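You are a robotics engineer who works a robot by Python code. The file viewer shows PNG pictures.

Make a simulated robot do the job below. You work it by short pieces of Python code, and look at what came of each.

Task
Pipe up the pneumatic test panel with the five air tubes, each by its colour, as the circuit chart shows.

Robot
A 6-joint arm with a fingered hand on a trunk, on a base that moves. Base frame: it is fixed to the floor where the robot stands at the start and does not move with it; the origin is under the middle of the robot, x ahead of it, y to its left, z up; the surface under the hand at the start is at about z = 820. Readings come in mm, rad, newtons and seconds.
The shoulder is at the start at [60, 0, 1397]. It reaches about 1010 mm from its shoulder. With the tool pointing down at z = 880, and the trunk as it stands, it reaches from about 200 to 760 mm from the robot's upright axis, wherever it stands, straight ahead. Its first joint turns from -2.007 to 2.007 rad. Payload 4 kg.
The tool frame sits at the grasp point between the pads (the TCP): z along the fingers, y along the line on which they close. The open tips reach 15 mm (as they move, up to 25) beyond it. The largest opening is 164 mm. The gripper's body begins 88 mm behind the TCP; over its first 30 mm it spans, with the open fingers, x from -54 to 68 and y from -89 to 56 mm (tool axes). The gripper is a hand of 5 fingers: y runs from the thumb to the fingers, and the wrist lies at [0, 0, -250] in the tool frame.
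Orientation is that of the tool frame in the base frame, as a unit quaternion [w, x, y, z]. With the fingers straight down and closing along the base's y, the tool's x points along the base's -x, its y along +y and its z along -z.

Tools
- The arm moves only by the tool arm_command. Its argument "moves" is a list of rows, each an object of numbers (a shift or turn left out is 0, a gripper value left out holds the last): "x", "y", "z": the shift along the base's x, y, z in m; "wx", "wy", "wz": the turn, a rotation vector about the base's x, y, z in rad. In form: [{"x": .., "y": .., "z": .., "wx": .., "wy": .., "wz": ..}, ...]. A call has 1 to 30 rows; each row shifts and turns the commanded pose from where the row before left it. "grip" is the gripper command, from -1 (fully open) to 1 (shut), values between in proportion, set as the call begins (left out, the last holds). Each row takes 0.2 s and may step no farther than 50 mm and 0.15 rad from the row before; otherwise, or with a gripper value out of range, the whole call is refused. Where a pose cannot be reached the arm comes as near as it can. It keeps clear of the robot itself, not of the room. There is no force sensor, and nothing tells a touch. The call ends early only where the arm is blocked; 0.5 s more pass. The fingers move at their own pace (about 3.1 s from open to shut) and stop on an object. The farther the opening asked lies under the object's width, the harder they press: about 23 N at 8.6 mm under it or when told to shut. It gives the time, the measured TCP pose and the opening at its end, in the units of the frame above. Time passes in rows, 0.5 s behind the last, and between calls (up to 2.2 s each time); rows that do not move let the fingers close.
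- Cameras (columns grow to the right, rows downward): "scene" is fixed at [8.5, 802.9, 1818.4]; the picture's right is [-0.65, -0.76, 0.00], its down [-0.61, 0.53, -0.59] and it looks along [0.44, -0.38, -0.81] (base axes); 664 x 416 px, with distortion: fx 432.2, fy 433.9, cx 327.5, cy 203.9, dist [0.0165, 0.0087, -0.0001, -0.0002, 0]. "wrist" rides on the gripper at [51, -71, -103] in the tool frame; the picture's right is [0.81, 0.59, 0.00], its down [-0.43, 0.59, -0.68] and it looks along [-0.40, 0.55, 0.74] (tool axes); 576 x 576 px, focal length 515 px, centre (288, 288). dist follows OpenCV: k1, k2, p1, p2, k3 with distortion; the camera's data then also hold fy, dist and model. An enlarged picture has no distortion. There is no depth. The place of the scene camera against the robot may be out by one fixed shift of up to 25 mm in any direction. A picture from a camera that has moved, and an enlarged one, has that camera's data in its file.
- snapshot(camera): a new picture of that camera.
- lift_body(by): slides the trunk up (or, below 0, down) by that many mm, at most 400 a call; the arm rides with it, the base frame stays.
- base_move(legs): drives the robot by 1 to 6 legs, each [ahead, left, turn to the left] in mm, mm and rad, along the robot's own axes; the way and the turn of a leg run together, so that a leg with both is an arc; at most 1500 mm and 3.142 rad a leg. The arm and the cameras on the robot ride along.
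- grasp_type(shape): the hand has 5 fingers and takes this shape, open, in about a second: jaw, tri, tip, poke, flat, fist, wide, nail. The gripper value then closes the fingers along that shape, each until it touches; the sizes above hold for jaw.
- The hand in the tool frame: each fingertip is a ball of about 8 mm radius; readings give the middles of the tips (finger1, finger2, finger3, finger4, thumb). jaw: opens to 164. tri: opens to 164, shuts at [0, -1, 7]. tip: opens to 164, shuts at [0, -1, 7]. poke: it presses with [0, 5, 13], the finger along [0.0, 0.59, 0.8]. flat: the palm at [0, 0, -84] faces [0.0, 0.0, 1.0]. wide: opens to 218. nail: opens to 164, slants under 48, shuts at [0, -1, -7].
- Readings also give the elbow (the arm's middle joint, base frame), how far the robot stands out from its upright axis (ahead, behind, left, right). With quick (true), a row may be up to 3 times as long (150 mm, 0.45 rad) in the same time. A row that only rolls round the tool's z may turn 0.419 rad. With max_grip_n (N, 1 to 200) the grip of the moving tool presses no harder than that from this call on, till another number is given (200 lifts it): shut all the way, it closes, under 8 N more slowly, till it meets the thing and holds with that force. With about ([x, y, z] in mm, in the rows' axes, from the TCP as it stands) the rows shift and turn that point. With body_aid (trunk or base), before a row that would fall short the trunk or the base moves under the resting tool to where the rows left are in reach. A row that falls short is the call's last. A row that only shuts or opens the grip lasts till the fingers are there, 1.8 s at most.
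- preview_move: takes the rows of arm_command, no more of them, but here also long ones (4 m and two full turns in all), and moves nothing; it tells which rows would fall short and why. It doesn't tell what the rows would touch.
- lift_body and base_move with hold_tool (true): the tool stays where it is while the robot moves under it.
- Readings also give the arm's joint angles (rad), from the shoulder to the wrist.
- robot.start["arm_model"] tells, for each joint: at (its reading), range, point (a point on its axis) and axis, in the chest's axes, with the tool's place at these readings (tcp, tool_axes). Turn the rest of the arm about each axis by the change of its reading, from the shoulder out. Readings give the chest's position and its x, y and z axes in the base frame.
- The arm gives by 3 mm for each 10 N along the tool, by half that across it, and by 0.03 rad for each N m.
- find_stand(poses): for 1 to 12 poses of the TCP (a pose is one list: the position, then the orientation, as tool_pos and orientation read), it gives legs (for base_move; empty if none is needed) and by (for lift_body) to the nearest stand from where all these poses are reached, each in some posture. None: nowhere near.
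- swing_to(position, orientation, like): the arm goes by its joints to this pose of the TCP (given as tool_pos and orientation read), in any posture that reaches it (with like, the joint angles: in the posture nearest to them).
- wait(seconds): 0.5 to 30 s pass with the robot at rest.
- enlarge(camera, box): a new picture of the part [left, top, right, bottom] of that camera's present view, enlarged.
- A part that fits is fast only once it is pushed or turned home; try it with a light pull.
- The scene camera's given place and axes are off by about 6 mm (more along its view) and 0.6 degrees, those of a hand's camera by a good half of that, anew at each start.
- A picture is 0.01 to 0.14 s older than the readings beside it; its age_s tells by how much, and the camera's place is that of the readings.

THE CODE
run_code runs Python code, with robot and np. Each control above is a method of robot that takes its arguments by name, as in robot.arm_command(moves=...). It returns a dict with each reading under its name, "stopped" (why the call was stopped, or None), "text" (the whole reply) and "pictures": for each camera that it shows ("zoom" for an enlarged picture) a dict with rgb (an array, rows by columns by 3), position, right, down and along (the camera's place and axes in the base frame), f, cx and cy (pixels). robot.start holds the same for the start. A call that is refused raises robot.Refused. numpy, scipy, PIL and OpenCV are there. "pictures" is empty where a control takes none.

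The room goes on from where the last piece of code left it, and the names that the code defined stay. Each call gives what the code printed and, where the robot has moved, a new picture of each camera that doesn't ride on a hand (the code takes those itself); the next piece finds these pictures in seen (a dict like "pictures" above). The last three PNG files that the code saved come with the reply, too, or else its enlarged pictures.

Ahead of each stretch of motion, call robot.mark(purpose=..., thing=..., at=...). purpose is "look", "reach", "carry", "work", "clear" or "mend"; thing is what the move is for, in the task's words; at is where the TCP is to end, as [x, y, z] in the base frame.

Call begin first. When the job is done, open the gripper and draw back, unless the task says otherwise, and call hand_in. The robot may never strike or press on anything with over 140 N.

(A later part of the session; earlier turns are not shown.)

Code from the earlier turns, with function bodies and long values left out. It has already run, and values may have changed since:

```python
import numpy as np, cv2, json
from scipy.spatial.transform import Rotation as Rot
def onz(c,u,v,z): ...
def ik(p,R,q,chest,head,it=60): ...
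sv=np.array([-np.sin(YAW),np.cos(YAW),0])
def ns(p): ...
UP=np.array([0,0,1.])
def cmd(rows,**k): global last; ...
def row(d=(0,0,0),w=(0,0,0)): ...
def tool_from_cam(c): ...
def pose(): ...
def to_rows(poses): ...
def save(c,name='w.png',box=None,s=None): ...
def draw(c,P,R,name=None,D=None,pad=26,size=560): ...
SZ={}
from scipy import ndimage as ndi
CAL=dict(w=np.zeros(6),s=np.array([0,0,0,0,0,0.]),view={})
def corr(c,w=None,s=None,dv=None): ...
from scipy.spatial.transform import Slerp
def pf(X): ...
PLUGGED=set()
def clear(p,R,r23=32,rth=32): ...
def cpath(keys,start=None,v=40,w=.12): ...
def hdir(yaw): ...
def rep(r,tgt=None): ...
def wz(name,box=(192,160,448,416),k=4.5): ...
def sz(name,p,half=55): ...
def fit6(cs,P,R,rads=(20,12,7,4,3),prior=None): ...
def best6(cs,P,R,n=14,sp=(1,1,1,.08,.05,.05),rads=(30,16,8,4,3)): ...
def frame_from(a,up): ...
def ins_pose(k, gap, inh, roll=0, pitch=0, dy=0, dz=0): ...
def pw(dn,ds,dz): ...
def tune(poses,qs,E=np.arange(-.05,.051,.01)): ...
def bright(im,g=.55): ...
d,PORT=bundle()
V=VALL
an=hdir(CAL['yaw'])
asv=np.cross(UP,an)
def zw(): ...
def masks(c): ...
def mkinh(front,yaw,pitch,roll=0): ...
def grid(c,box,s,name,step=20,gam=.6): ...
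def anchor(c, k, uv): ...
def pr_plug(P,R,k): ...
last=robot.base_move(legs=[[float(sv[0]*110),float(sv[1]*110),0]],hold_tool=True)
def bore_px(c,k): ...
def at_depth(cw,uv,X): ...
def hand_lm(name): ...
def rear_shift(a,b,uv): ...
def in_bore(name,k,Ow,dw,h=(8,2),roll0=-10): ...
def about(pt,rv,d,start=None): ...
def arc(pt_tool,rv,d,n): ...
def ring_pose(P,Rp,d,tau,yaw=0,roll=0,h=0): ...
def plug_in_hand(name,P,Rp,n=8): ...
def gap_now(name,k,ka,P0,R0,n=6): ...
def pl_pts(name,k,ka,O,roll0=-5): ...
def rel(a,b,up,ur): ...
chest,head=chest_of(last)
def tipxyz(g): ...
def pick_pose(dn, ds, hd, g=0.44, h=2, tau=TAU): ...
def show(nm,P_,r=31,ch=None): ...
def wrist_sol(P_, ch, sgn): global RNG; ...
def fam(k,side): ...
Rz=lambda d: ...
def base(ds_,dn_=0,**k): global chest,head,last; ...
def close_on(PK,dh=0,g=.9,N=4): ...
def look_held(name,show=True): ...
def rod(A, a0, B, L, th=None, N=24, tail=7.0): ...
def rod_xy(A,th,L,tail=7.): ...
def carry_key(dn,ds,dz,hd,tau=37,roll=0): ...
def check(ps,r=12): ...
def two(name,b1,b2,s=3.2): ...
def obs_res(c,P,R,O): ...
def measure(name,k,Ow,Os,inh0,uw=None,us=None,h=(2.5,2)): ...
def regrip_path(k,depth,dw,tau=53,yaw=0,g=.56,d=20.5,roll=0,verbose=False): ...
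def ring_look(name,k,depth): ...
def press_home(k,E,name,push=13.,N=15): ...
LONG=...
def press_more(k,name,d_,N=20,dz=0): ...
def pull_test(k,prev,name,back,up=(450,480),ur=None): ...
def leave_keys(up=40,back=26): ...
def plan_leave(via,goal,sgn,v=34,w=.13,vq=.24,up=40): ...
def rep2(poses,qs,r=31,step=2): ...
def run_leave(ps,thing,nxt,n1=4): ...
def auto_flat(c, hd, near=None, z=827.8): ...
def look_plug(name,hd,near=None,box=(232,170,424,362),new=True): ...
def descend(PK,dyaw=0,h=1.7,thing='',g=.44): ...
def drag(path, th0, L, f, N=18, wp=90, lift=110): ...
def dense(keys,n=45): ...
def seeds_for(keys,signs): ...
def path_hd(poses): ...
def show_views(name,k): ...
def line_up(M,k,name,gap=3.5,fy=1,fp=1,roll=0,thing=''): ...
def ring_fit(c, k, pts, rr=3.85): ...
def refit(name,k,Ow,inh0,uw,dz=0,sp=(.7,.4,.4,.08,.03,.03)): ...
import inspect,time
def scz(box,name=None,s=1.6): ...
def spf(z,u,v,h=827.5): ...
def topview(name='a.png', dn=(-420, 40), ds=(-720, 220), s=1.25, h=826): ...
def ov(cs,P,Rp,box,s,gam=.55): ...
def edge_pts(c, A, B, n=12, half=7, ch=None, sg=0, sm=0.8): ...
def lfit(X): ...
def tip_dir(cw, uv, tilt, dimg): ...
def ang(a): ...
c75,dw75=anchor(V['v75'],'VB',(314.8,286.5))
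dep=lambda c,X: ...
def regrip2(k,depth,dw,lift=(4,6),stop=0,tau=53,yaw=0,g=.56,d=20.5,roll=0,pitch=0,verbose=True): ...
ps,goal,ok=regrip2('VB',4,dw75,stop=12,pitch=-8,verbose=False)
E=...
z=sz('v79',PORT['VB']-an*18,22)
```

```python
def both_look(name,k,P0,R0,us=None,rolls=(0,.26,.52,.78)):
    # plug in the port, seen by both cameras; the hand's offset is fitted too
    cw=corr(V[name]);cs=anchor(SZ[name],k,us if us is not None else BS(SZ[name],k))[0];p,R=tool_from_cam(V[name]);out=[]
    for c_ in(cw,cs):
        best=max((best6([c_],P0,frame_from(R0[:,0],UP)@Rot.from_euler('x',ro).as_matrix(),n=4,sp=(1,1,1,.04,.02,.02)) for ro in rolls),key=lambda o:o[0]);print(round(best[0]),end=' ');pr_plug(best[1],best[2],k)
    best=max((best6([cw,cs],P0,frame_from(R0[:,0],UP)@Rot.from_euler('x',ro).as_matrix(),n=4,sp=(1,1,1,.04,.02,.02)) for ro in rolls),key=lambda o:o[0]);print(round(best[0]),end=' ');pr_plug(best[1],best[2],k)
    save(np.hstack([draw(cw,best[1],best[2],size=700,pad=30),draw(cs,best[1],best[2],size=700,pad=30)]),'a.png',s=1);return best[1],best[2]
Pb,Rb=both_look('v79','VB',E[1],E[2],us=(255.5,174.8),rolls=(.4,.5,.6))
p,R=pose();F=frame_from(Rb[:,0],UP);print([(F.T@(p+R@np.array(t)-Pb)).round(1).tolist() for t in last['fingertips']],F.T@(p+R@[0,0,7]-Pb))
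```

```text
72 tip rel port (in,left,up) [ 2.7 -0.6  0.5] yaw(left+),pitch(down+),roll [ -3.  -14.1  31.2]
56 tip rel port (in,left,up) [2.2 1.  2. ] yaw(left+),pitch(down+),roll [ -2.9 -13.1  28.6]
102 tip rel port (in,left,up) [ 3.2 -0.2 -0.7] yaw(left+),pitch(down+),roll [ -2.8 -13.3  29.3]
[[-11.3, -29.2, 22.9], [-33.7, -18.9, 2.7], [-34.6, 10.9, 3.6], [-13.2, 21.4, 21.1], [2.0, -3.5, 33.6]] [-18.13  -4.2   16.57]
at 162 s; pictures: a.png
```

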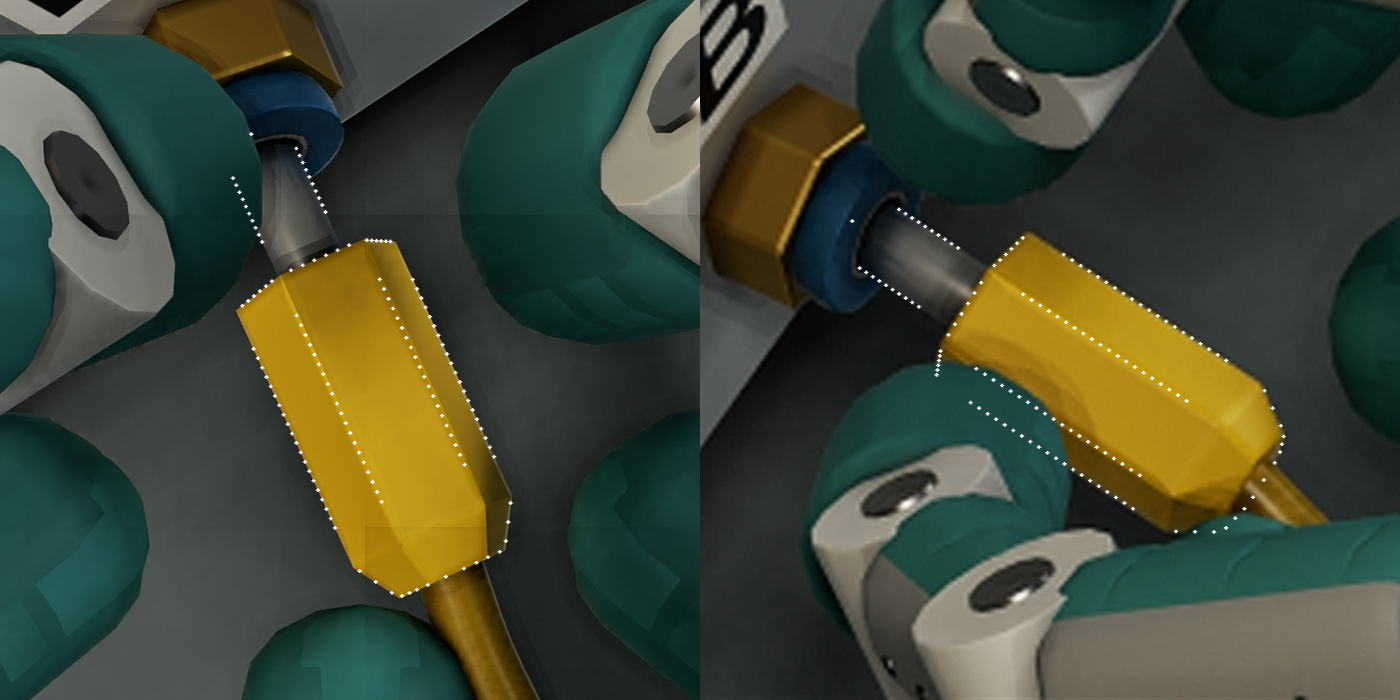

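```python
e=F.T@(p+R@[0,0,7]-Pb);d=F@(np.array([-20,-.3,3.3])-e);dl=asv*(d@asv)
r=cmd([row(dl*.8+(d-dl)*.25),row(dl*.2+(d-dl)*.45),row((d-dl)*.3)]);print(pf(pose()[0])-pf(p),pf(PORT['S1']+d))
def ring2(name,k,P0,R0):
    c=wz(name,(176,100,420,404),4.5);cw=corr(c);p,R=tool_from_cam(c);o=best6([cw],P0,R0,n=8,sp=(1.5,1.5,1,.03,.02,.02));F=frame_from(o[2][:,0],UP);e=F.T@(p+R@[0,0,7]-o[1]);print('score',round(o[0]),'centre in plug frame',e.round(1),end=' ');pr_plug(o[1],o[2],k);save(draw(cw,o[1],o[2],size=800,pad=32),'a.png');return e,o[1],o[2]
E=ring2('v80','VB',Pb,Rb)
```

```text
[[  1.43   2.39 -15.97]] [[  1.41   3.84 -13.34]]
score 64 centre in plug frame [-20.5  -0.3   1.7] tip rel port (in,left,up) [ 3.2 -1.8 -1.2] yaw(left+),pitch(down+),roll [ -3.  -14.1  30.8]
at 163 s; pictures: scene, a.png
```

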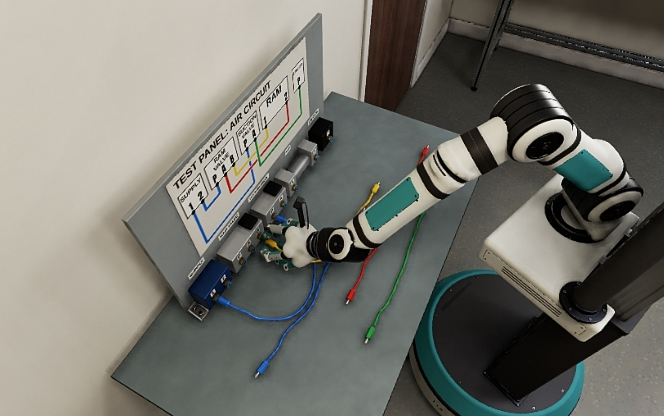

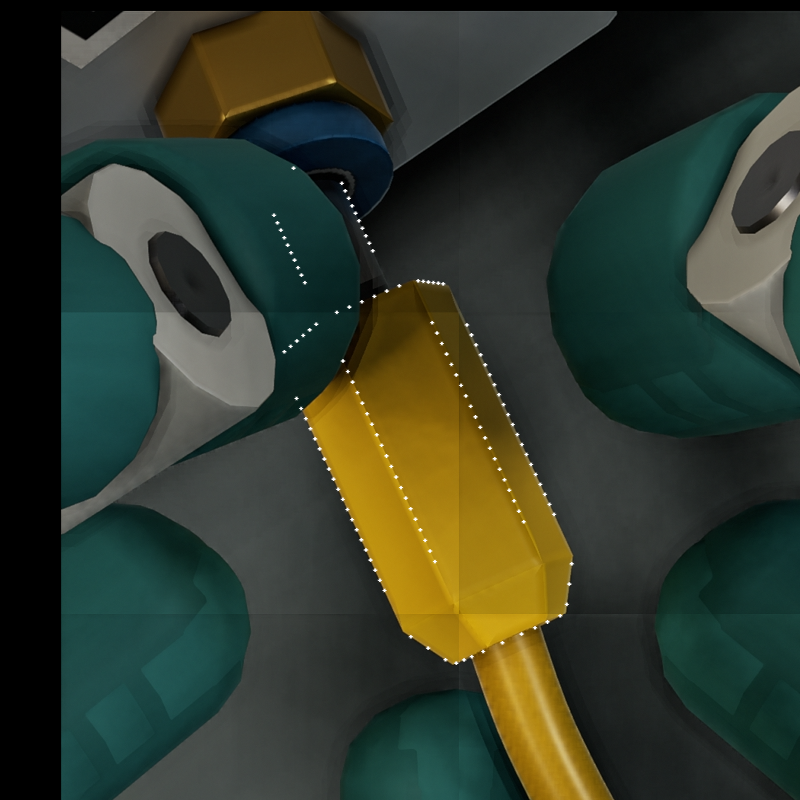

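```python
p,R=pose();robot.mark(purpose='work',thing='press the yellow tube home in '+LONG['VB'],at=(p+an*11+UP*7).tolist())
rows=[row(UP*u+an*a-asv*s_) for u,a,s_ in((2.5,.5,0),(1,.7,0),(1.3,.8,.5),(1.3,1,.5),(1,1.5,.4),(0,2,0),(0,2,0))]
r=cmd(rows,grip=1,max_grip_n=15);rep(r);print(r['fingertips'],pf(pose()[0])-pf(p))
c=wz('v81',(176,60,420,364),4.5);save(bright(c['rgb'],.7),'a.png',s=.8);z=sz('v81',PORT['VB']-an*10,28);grid(z,(182,100,482,320),3,'b.png',20,.6)
```

```text
t 164.8 stop None tcp [693.7  303.54 882.3 ] cam-tcp [694.61 303.12 884.16] w 11.1 q [-1.056, 0.707, 0.0, 1.705, 1.442, -0.527, 2.168]
 tips [9.4, 12.0, 6.6] [-11.5, 13.0, 5.4] [0.3, -8.8, 5.1]
[[10.3, -2.2, 5.7], [9.4, 12.0, 6.6], [-11.5, 13.0, 5.4], [-10.0, -3.2, 5.8], [0.3, -8.8, 5.1]] [[ 8.16  2.11 11.31]]
at 165 s; pictures: scene, a.png, b.png
```

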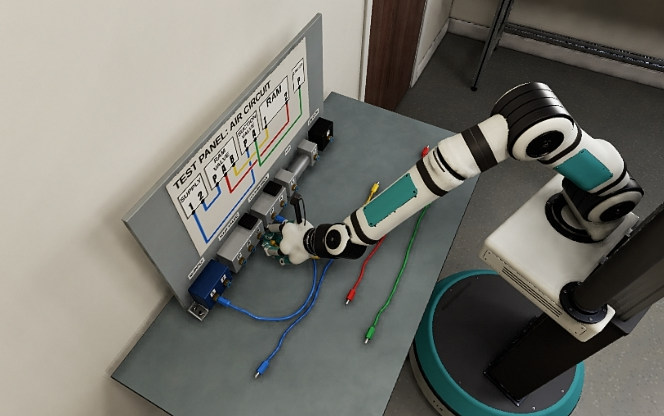

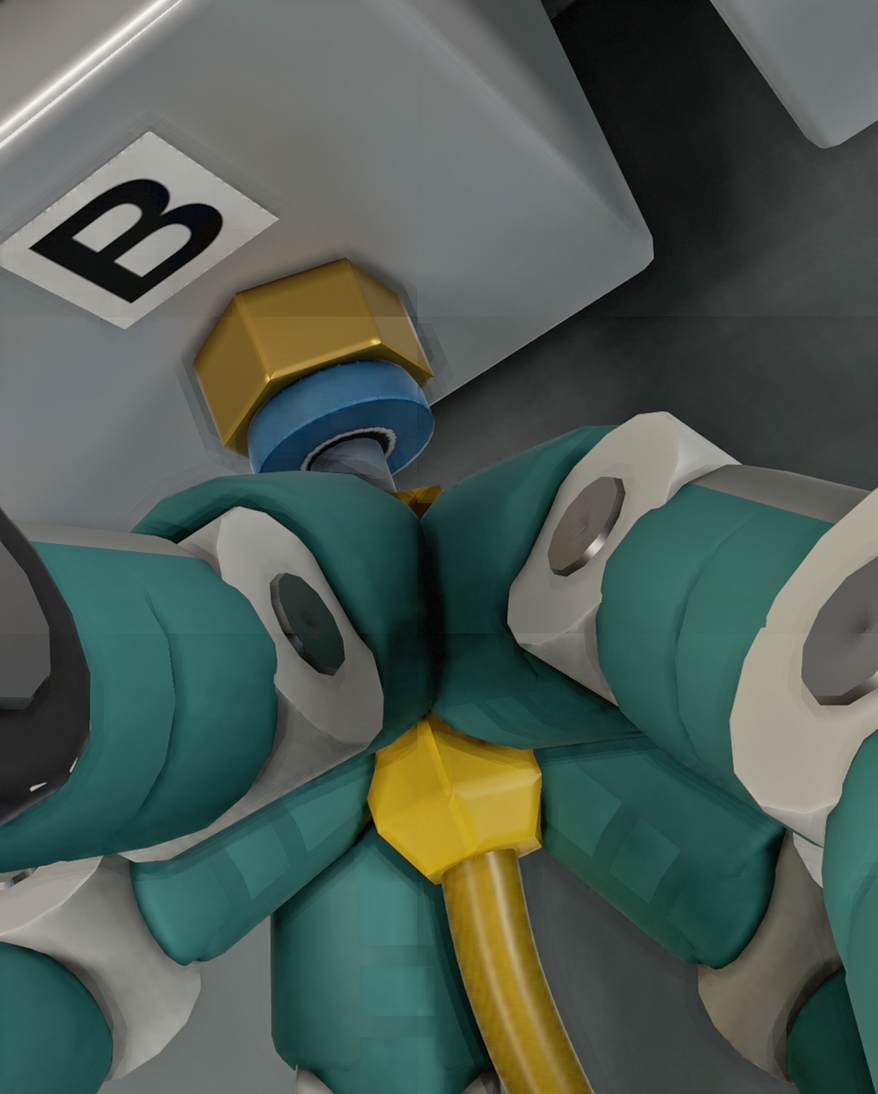

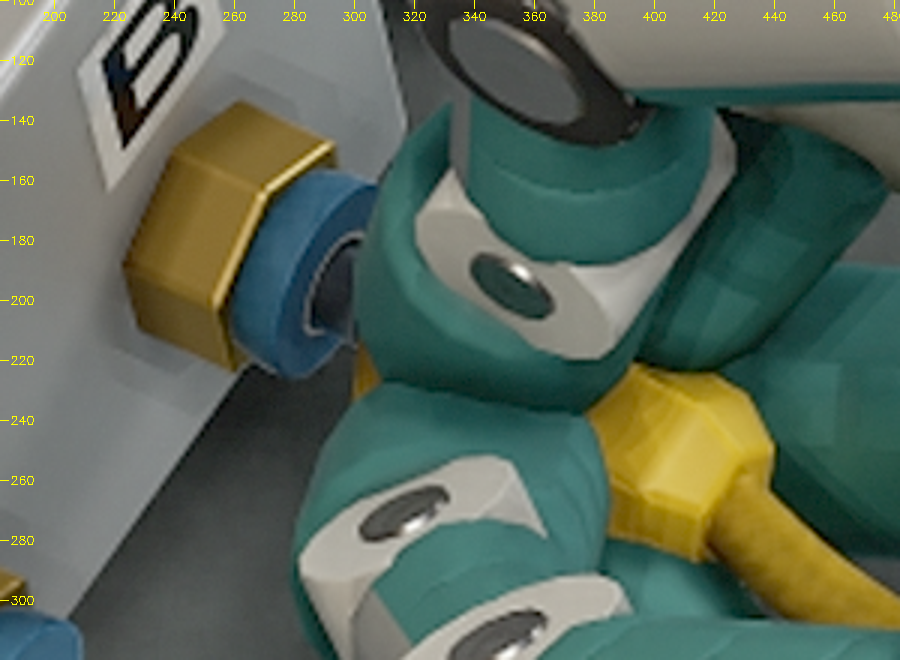

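```python
print(V['v59']['tips'],V['v60']['tips']);save(np.hstack([bright(V[n]['rgb'][400:1250,250:830],.7) for n in('v59','v60','v81')]),'b.png',s=.8)
cw=corr(V['v81']);cs=anchor(SZ['v81'],'VB',(294.5,195))[0];R0=Rot.from_rotvec(asv*np.radians(-7)).as_matrix()@frame_from(an,UP)@Rot.from_euler('x',.52).as_matrix()
o=best6([cw,cs],PORT['VB']-R0[:,0]*6,R0,n=25,sp=(1.5,1,1,.05,.05,.04));print(o[0]);pr_plug(o[1],o[2],'VB');save(np.hstack([draw(cw,o[1],o[2],size=700,pad=30),draw(cs,o[1],o[2],size=700,pad=30)]),'a.png',s=1)
p,R=pose();F=frame_from(o[2][:,0],UP);print([(F.T@(p+R@np.array(t)-o[1])).round(1).tolist() for t in last['fingertips']])
```

```text
[[  9.1  -2.1   6.5]
 [  8.7  10.9   6.6]
 [ -9.3  16.1   6.4]
 [-10.7  -2.7   6. ]
 [  0.1  -8.5   5.2]] [[  8.9  -0.6   5.1]
 [  9.2  11.    6.3]
 [-10.8  16.2   7.2]
 [-10.7  -2.7   6. ]
 [  0.   -7.8   3.7]]
20.981045759429065
tip rel port (in,left,up) [ 7.8 -0.   3. ] yaw(left+),pitch(down+),roll [  0.4 -10.9  35.7]
[[-14.9, -8.2, 8.6], [-24.8, -7.3, -1.6], [-26.3, 13.6, -1.5], [-14.0, 12.0, 9.1], [-10.4, 1.7, 13.4]]
at 165 s; pictures: b.png, a.png
```

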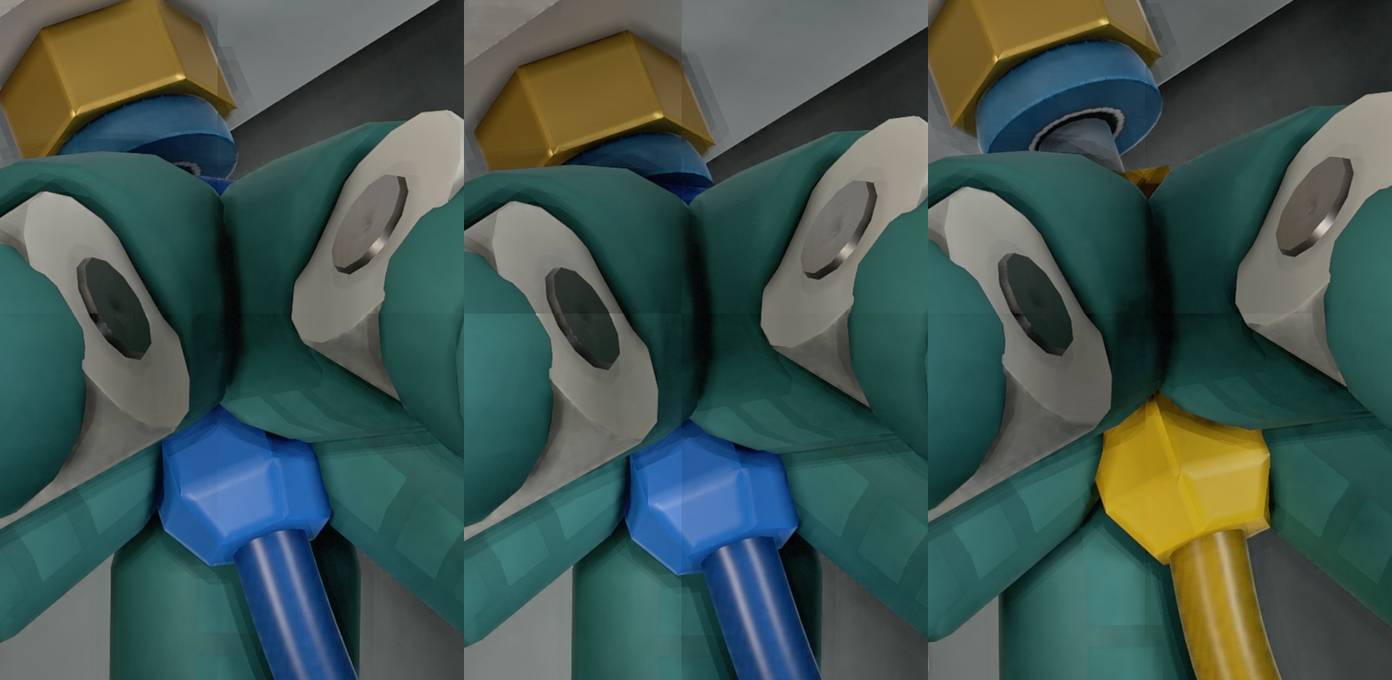

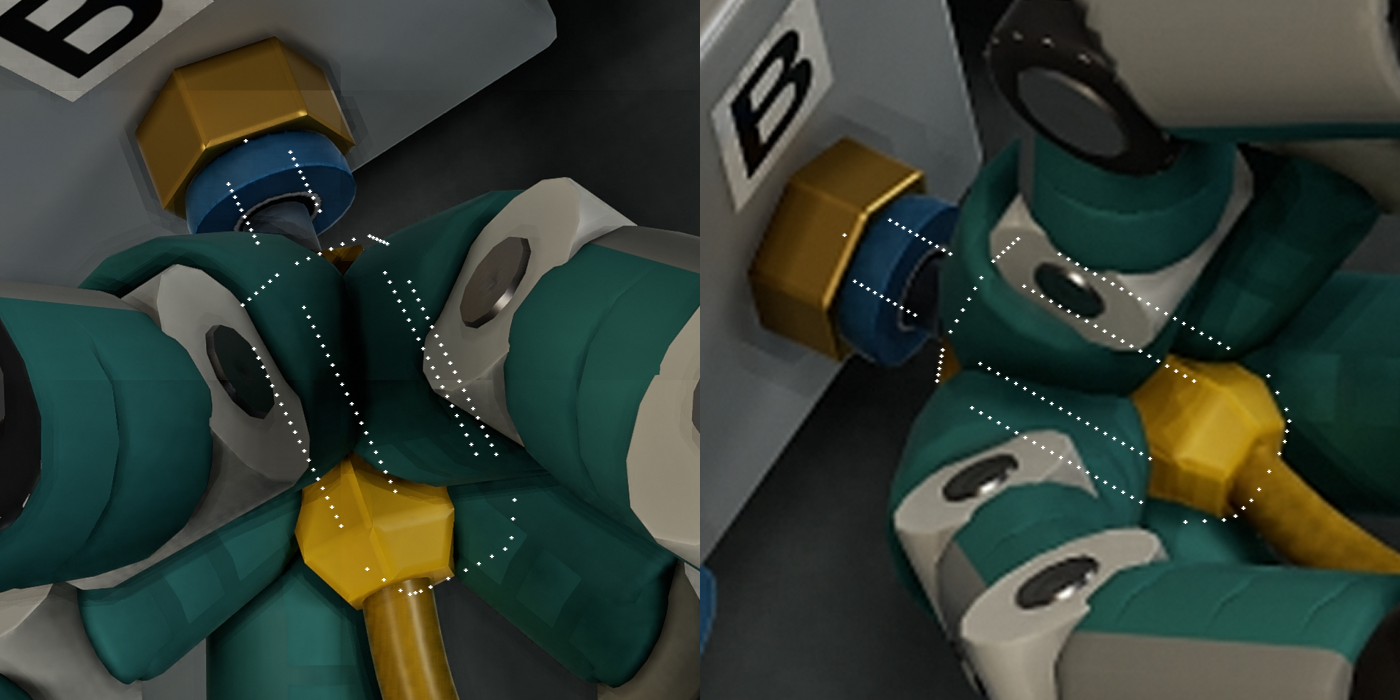

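```python
p,R=pose();r=cmd([row(an*13.5/5-UP*.16)]*5,max_grip_n=20);print(r['fingertips'],pf(pose()[0])-pf(p),pf(pose()[0]))
c=wz('v82',(176,60,420,364),4.5);z=sz('v82',PORT['VB']-an*10,28);save(np.hstack([bright(V['v60']['rgb'][420:1180,280:800],.7),bright(c['rgb'][420:1180,280:800],.7),cv2.resize(bright(z['rgb'][90:310,200:440],.7),(829,760),interpolation=cv2.INTER_CUBIC)]),'a.png',s=.8)
```

```text
[[9.8, -1.6, 4.2], [9.4, 12.0, 6.6], [-11.2, 12.1, 6.4], [-10.7, -1.9, 5.4], [-0.2, -7.7, 4.0]] [[ 7.29 -0.45 -0.92]] [[ -20.29 -183.63    6.83]]
at 166 s; pictures: scene, a.png
```

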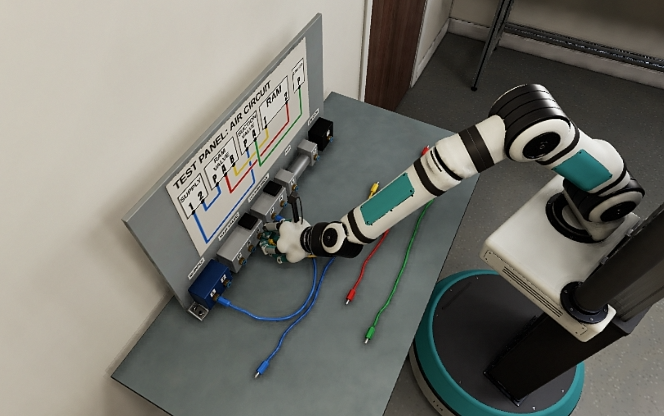

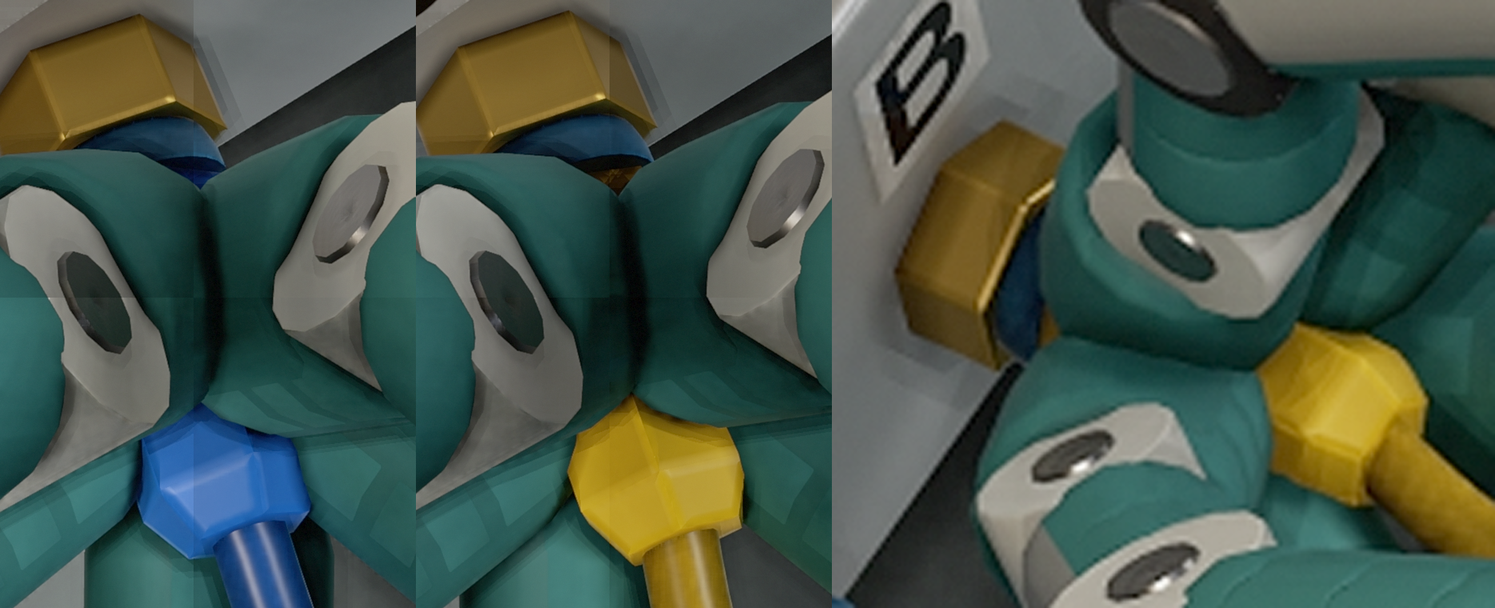

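```python
pull_test('VB','v82','v83',10.8,(470,500),(580,1085))
```

```text
moved [-2.  -1.4  0.4] of -10.8
port px [-16 -14] 0.98 plug px [-12 -22] 0.97
at 168 s; pictures: scene, a.png
```

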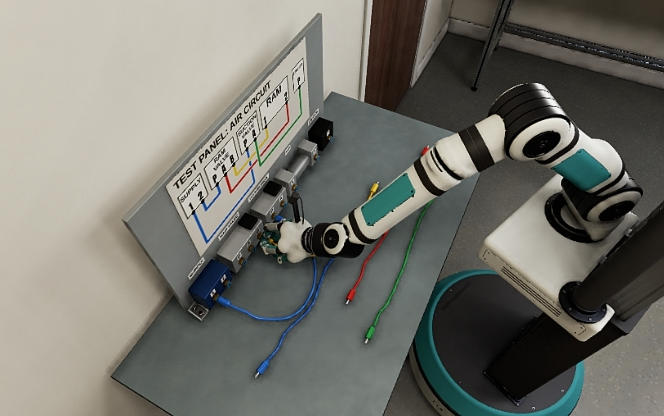

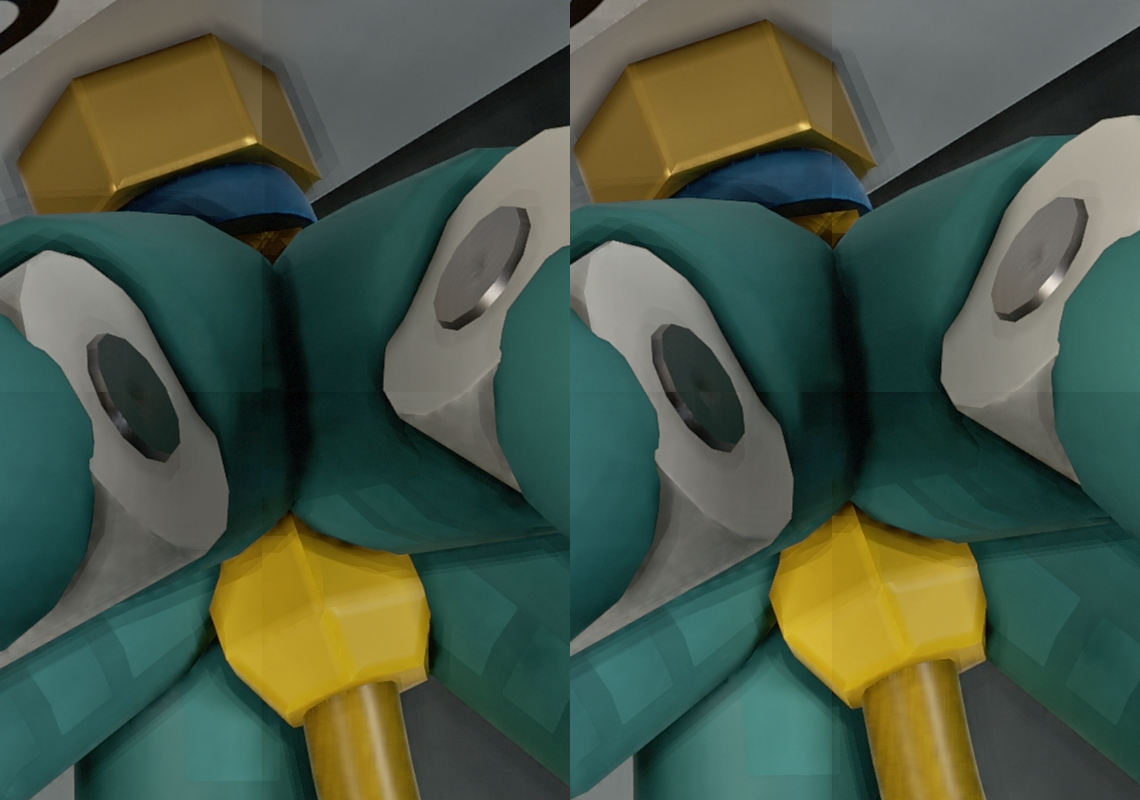

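```python
PLUGGED.add('VB');c=topview('b.png');z=scz((330,165,410,225))
```

```text
at 168 s; pictures: b.png, a.png
```

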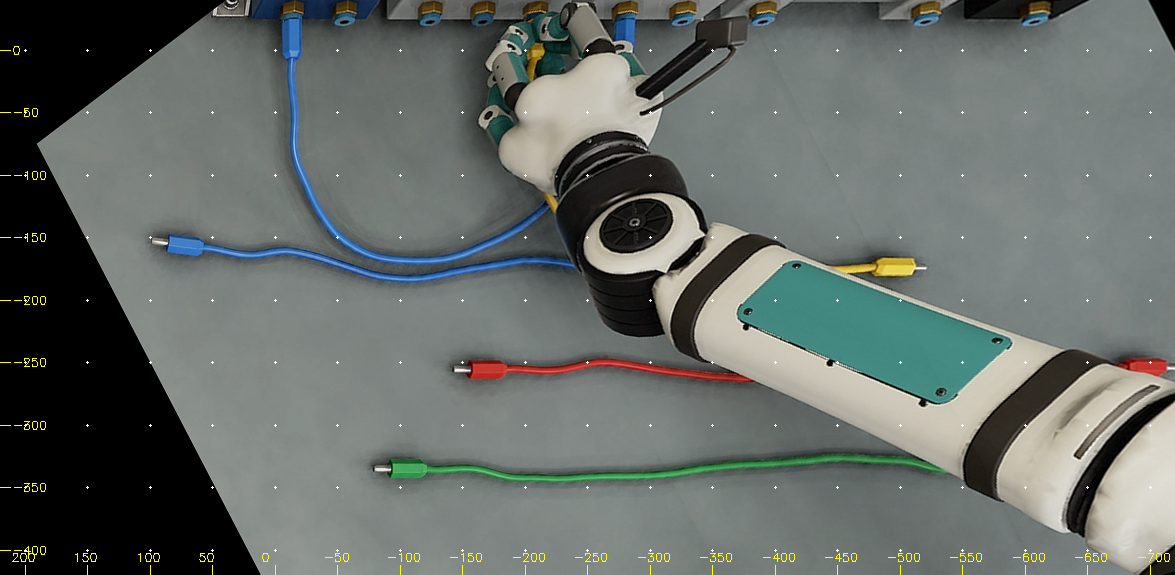

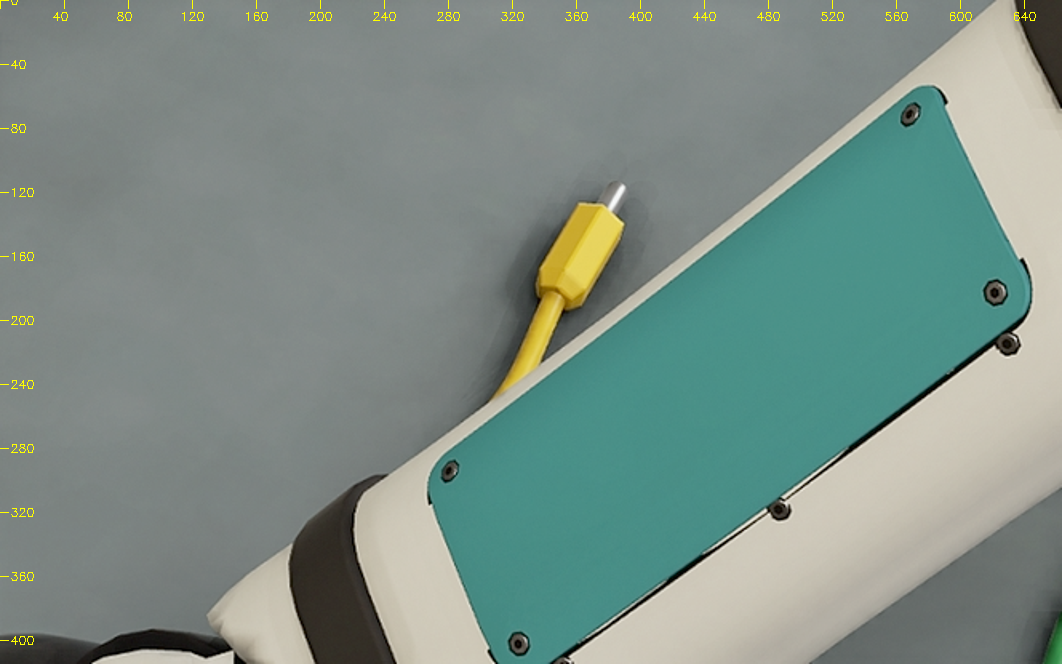

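```python
f_=spf(z,376,136);t_=spf(z,387,117);r_=spf(z,347,186);hd=np.degrees(np.arctan2(*(t_-r_)[[1,0]]));m_=f_-21*(t_-r_)/np.linalg.norm(t_-r_);print(f_,hd,m_,ns(chest))
for db in(0,-50,-100,-150,-200):
    ch=chest+sv*db;P_=[pick_pose(m_[0],m_[1],hd),ins_pose('R1',0,mkinh((19,0,-11),0,-14)),ins_pose('R1',0,mkinh((19,0,-11),-6,-20)),ring_pose(PORT['R1'],frame_from(an,UP),20,53)]
    print(db,[wrist_sol(x,ch,-1)[[0,4,5,6]].round(2).tolist() for x in P_])
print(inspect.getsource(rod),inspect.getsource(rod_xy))
```

```text
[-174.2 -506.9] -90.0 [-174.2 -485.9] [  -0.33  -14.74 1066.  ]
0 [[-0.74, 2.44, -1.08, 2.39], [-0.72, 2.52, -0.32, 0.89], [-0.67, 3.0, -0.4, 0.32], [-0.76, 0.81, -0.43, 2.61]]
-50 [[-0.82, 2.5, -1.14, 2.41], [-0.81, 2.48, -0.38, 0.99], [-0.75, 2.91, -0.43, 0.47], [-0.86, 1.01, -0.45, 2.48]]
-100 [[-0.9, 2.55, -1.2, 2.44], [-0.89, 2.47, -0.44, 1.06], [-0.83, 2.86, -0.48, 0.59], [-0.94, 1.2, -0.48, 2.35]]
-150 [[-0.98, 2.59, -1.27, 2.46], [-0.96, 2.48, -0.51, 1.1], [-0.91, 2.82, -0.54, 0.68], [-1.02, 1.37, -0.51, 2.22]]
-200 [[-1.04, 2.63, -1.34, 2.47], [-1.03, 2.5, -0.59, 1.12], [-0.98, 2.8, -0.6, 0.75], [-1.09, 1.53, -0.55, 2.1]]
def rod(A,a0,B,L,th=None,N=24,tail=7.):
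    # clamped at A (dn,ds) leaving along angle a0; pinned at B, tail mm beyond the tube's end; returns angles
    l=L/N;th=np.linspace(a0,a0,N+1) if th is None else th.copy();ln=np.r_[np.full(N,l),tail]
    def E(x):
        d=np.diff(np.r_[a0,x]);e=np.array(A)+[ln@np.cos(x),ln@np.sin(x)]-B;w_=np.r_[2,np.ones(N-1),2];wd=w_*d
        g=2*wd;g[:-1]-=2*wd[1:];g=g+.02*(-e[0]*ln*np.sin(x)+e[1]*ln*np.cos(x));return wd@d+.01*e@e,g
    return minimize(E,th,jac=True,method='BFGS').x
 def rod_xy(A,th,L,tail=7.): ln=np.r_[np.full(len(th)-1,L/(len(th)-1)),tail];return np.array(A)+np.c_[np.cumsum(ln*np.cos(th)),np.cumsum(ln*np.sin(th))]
at 168 s; pictures: none, as the robot has not moved
```

```python
Ly=400;A_=(-28,-185)
def nat(A_,L,pts,th=None):
    out=[]
    for B in pts:
        th=rod(A_,np.pi,np.array(B,float),L,th);X=rod_xy(A_,th,L);out.append((np.degrees(th[-1])+180)%360-180);print(B,'natural heading %.0f'%out[-1],'min dn %.0f'%X[:,0].min(),'mid',X[12].round(0))
    return out,th
th=np.linspace(np.pi,1.5*np.pi,25)
o,th=nat(A_,Ly,[(-174,-486),(-140,-480),(-100,-460),(-70,-425),(-52,-390),(-44,-357),(-25,-357)],th)
goal=pick_pose(m_[0],m_[1],hd,h=22);poses,qs=plan_leave([pw(-100,-290,45),pw(-160,-440,20)],goal,-1);rep2(poses,qs);ps=tune(poses,qs,np.arange(-.02,.021,.004))
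```

```text
(-174, -486) natural heading -72 min dn -201 mid [-193. -300.]
(-140, -480) natural heading -61 min dn -193 mid [-190. -301.]
(-100, -460) natural heading -44 min dn -188 mid [-187. -299.]
(-70, -425) natural heading -26 min dn -189 mid [-189. -291.]
(-52, -390) natural heading -11 min dn -191 mid [-191. -284.]
(-44, -357) natural heading 1 min dn -194 mid [-194. -277.]
(-25, -357) natural heading 5 min dn -184 mid [-183. -289.]
goal joints [-0.74  0.57  0.    1.83  2.46 -1.11  2.36]
0 [ -18. -185.    3.] tau 53 [ 1.43 -0.53  2.17] (np.float64(4.1), 'f4', 'VA') low 29
2 [ -38. -184.   26.] tau 52 [ 1.56 -0.52  2.03] (np.float64(18.8), 'f2', 'VB') low 52
4 [ -61. -207.   44.] tau 45 [ 1.88 -0.51  1.89] (np.float64(41.7), 'f4', 'VB') low 71
6 [ -90. -268.   45.] tau 40 [ 2.06 -0.54  1.89] (np.float64(57.4), 'f4', 'SP') low 73
8 [-115. -326.   43.] tau 35 [ 2.22 -0.6   1.93] (np.float64(84.8), 'f4', 'SP') low 72
10 [-137. -380.   35.] tau 31 [ 2.34 -0.69  1.99] (np.float64(105.9), 'f4', 'R1') low 65
12 [-155. -428.   23.] tau 30 [ 2.41 -0.81  2.09] (np.float64(125.3), 'f4', 'box5') low 55
14 [-168. -469.    8.] tau 32 [ 2.45 -0.95  2.21] (np.float64(120.2), 'f4', 'R2') low 41
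16 [-173. -500.   -9.] tau 36 [ 2.46 -1.08  2.34] (np.float64(110.5), 'f4', 'R2') low 23
17 [-174. -506.  -12.] tau 37 [ 2.46 -1.1   2.36] (np.float64(109.9), 'f4', 'R2') low 19
ok eps [-0.02, -0.016, -0.012, -0.008, -0.004, 0.0, 0.004, 0.008, 0.012, 0.016, 0.02]
at 168 s; pictures: scene
```

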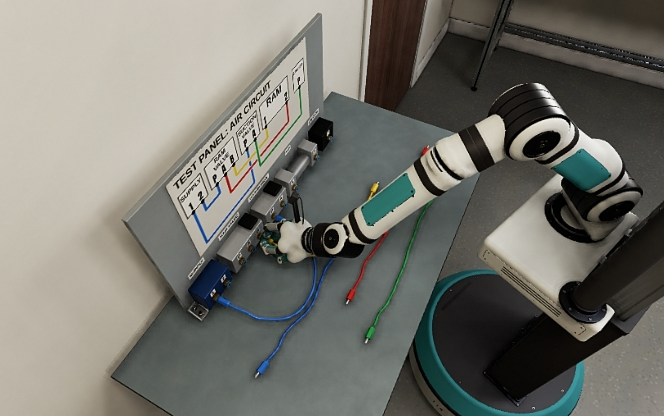

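```python
def run_leave(ps,thing,nxt,n1=4,g=.44,z=2):
    rows=to_rows(ps);robot.mark(purpose='clear',thing=thing+', then on to '+nxt,at=ps[-1][0].tolist())
    r=cmd([row()]*z+rows,grip=g,max_grip_n=4);rep(r,ps[-1]);print(r['fingertips']);return r
run_leave(ps,'the yellow tube in '+LONG['VB'],'its right plug');PK=look_plug('v84',-90);c=topview('b.png')
```

```text
t 173.0 stop None tcp [544.81 -12.74 865.8 ] cam-tcp [545.22 -13.93 867.32] w 46.2 q [-0.733, 0.571, 0.0, 1.841, 2.461, -1.096, 2.36]
 tips [17.5, 25.1, 6.5] [-18.8, 24.9, 6.3] [0.0, -31.0, 7.2]
 err [ 1.03 -0.3  -2.64] rot(mrad) [ 4.9   1.98 -1.25]
[[29.7, -9.1, 5.2], [17.5, 25.1, 6.5], [-18.8, 24.9, 6.3], [-29.1, -9.0, 6.0], [0.0, -31.0, 7.2]]
score 52 pinch place pf [-176.5 -486.7  -37.3] heading,pitch,roll [-92.4  -6.3 -10.4]
 tips rel. to pinch place (fwd,left,up) [[-0.3, -14.3, 8.0], [-1.8, 22.0, 8.2]] hand yaw off 2.4
at 173 s; pictures: scene, a.png, b.png
```

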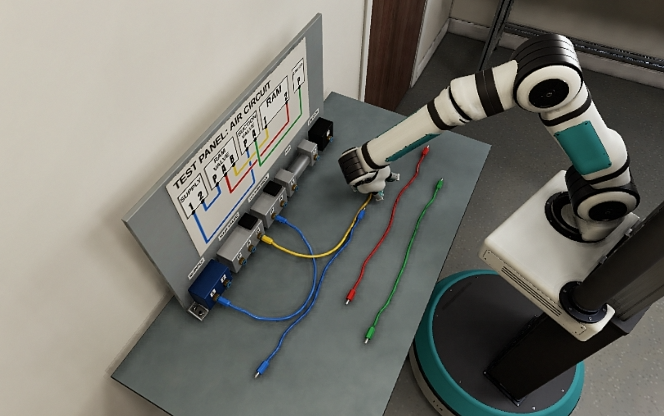

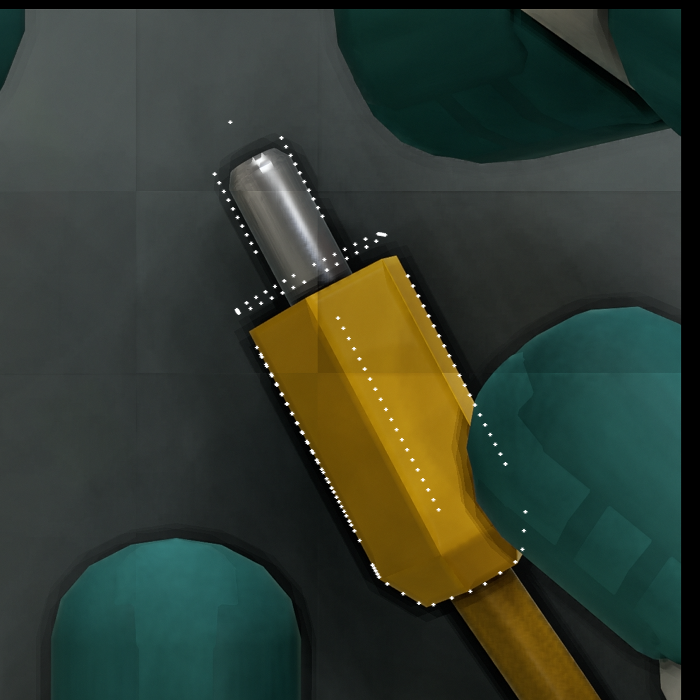

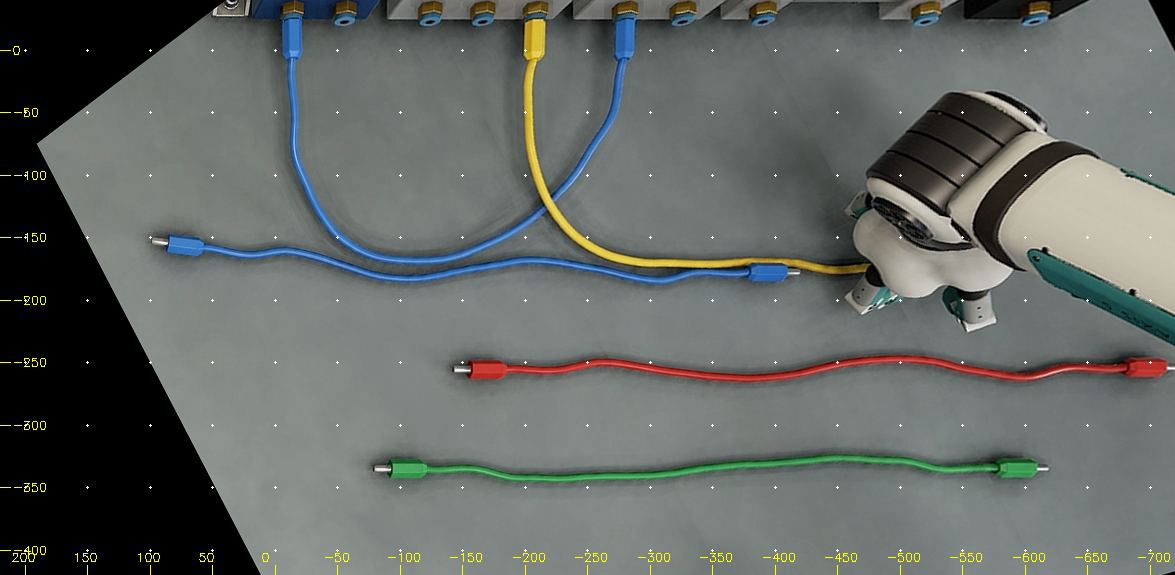

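```python
def auto_flat(c,hd,near=None,z=827.8):
    c.pop('mk',None);m=masks(c)[0];s=c['f']/abs((c['position'][2]-z)/c['along'][2]);k=max(3,int(9*s))|1
    b=cv2.morphologyEx(m.astype(np.uint8),cv2.MORPH_OPEN,cv2.getStructuringElement(cv2.MORPH_ELLIPSE,(k,k)));l,n=ndi.label(b);cand=[]
    for i in range(1,n+1):
        ys,xs=np.nonzero(l==i);X=onz(c,xs.mean(),ys.mean(),z+1);cand.append((np.linalg.norm((X-near)[:2]) if near is not None else -len(xs),X))
    X=min(cand,key=lambda t:t[0])[1];best=None
    for dh in(-8,0,8):
      for ro in(-.26,0,.26,.52):
        ya=CAL['yaw']+np.radians(hd+dh);o=best6([c],np.r_[X[:2],z]+hdir(ya)*13.5,frame_from(hdir(ya),UP)@Rot.from_euler('x',ro).as_matrix(),n=3,sp=(1.5,1,.5,.1,.01,.04))
        sc=o[0]-max(0,abs(o[1][2]-z)-2)*3
        if best is None or sc>best[0]: best=(sc,)+o[1:]
    return best[1:3],best[0]
PK=look_plug('v84',-91,new=False)
```

```text
score 81 pinch place pf [-173.8 -485.1  -46.8] heading,pitch,roll [-90.2   0.2 -24.8]
 tips rel. to pinch place (fwd,left,up) [[0.7, -16.8, 17.5], [0.6, 19.5, 17.7]] hand yaw off 0.3
at 173 s; pictures: a.png
```

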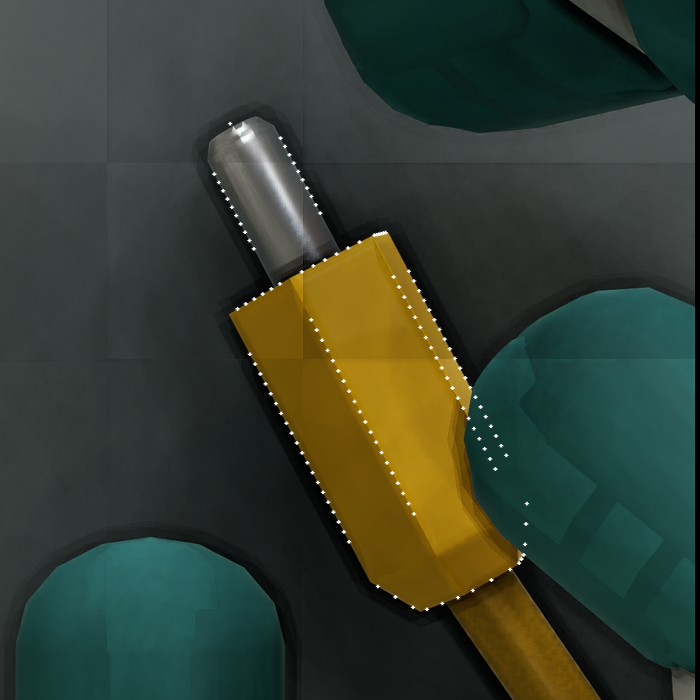

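```python
descend(PK,0,h=1.2,thing='the yellow tube\'s right plug');PK=look_plug('v85',-90);print(zw())
```

```text
t 174.2 stop None tcp [543.4  -11.42 850.9 ] cam-tcp [544.39 -11.78 853.19] w 46.2 q [-0.738, 0.599, 0.0, 1.843, 2.452, -1.075, 2.382]
 tips [17.5, 25.1, 6.5] [-18.8, 24.9, 6.3] [0.0, -31.0, 7.2]
 err [-0.1   1.06  1.68] rot(mrad) [5.71 0.51 3.23]
score 92 pinch place pf [-173.5 -484.6  -46.4] heading,pitch,roll [-90.4   0.2 -24.8]
 tips rel. to pinch place (fwd,left,up) [[-0.9, -18.0, 3.0], [-1.1, 18.3, 3.2]] hand yaw off 0.4
[854.5 833.  833.3 853.7 865.9]
at 174 s; pictures: scene, a.png
```

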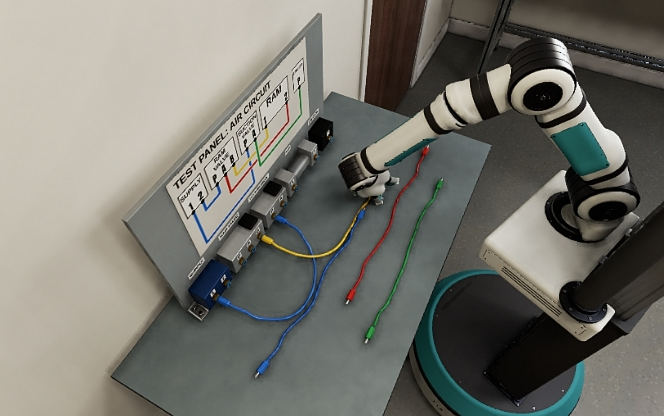

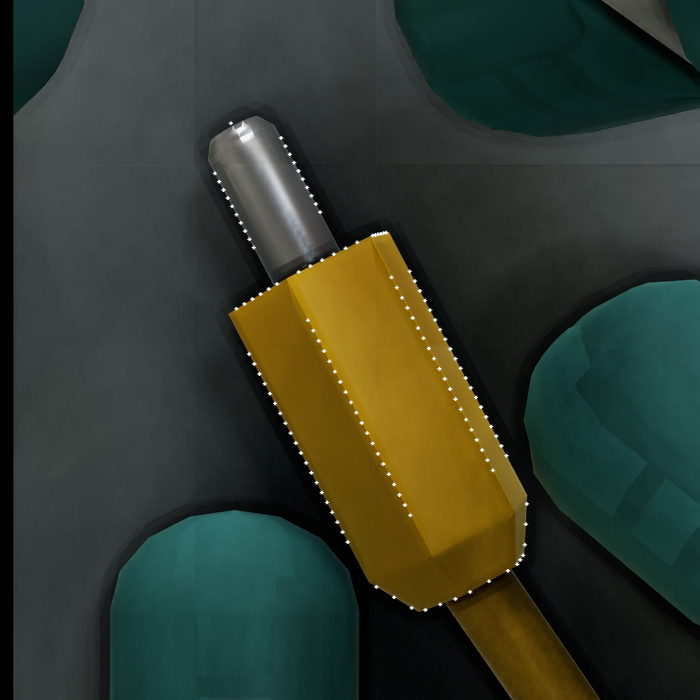

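```python
robot.mark(purpose='reach',thing='pinch the yellow tube\'s right plug',at=(pose()[0]-UP*10).tolist());close_on(PK,dh=.2);look_held('v86')
inh0=mkinh((19,.5,-10.7),0,-12);goal=ins_pose('R1',10,inh0,roll=np.radians(2));print(np.degrees(np.arccos(-goal[1][2,2])))
keys=[carry_key(-171,-486,-36,-84,38),carry_key(-140,-480,-25,-62,40),carry_key(-100,-460,-15,-44,42),carry_key(-68,-422,-6,-25,42),carry_key(-51,-388,0,-11,39),goal]
ps=cpath(keys,v=24,w=.12);ok=check(ps)
```

```text
t 175.5 stop None tcp [542.47  -2.21 839.3 ] cam-tcp [542.99  -3.71 841.03] w 15.9 q [-0.75, 0.623, 0.0, 1.834, 2.454, -1.066, 2.402]
 tips [11.9, 9.6, 6.5] [-12.8, 9.9, 5.4] [-0.6, -11.8, 5.0]
[[11.1, -4.2, 3.7], [11.9, 9.6, 6.5], [-12.8, 9.9, 5.4], [-10.8, -3.1, 3.9], [-0.6, -11.8, 5.0]] [840.6 830.1 830.7 839.7 844.1]
35.04981578623037
17 rows; j5 [np.float64(2.46), np.float64(2.32), np.float64(2.1), np.float64(1.9), np.float64(1.81), np.float64(2.2)] j6 [np.float64(-1.07), np.float64(-1.0), np.float64(-0.84), np.float64(-0.67), np.float64(-0.45), np.float64(-0.31)] end [-0.74  0.51  1.86  2.28 -0.31  1.12] err 0.0001 min clear (np.float64(20.2), 'th', 'R1')
every row is in reach
at 176 s; pictures: scene, a.png
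```

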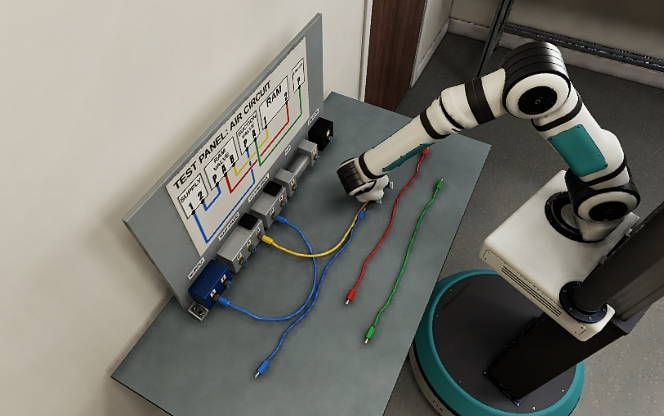

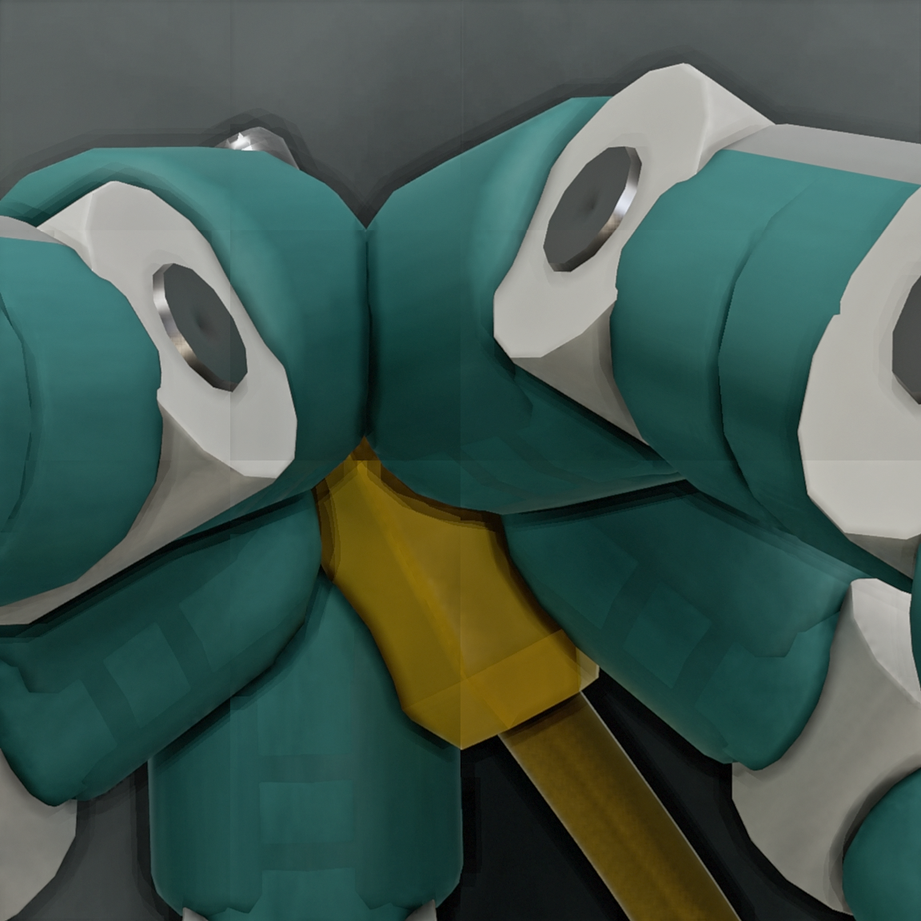

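```python
robot.mark(purpose='carry',thing='the yellow tube\'s right plug to '+LONG['R1'],at=goal[0].tolist());r=cmd(to_rows(ps));rep(r,goal);print(r['fingertips']);show_views('v87','R1')
```

```text
t 179.4 stop None tcp [683.8  129.14 890.7 ] cam-tcp [683.03 128.22 891.92] w 14.8 q [-0.742, 0.497, 0.0, 1.868, 2.26, -0.304, 1.15]
 tips [11.9, 9.6, 6.5] [-12.8, 9.9, 5.4] [-0.6, -11.8, 5.0]
 err [ 2.78 -0.93  1.09] rot(mrad) [ 6.04 -5.23 -7.04]
[[11.1, -4.2, 3.7], [11.9, 9.6, 6.5], [-12.8, 9.9, 5.4], [-10.8, -3.1, 3.9], [-0.6, -11.8, 5.0]]
bores [277.65 263.6 ] [320.41 199.17]
at 179 s; pictures: scene, a.png, b.png
```

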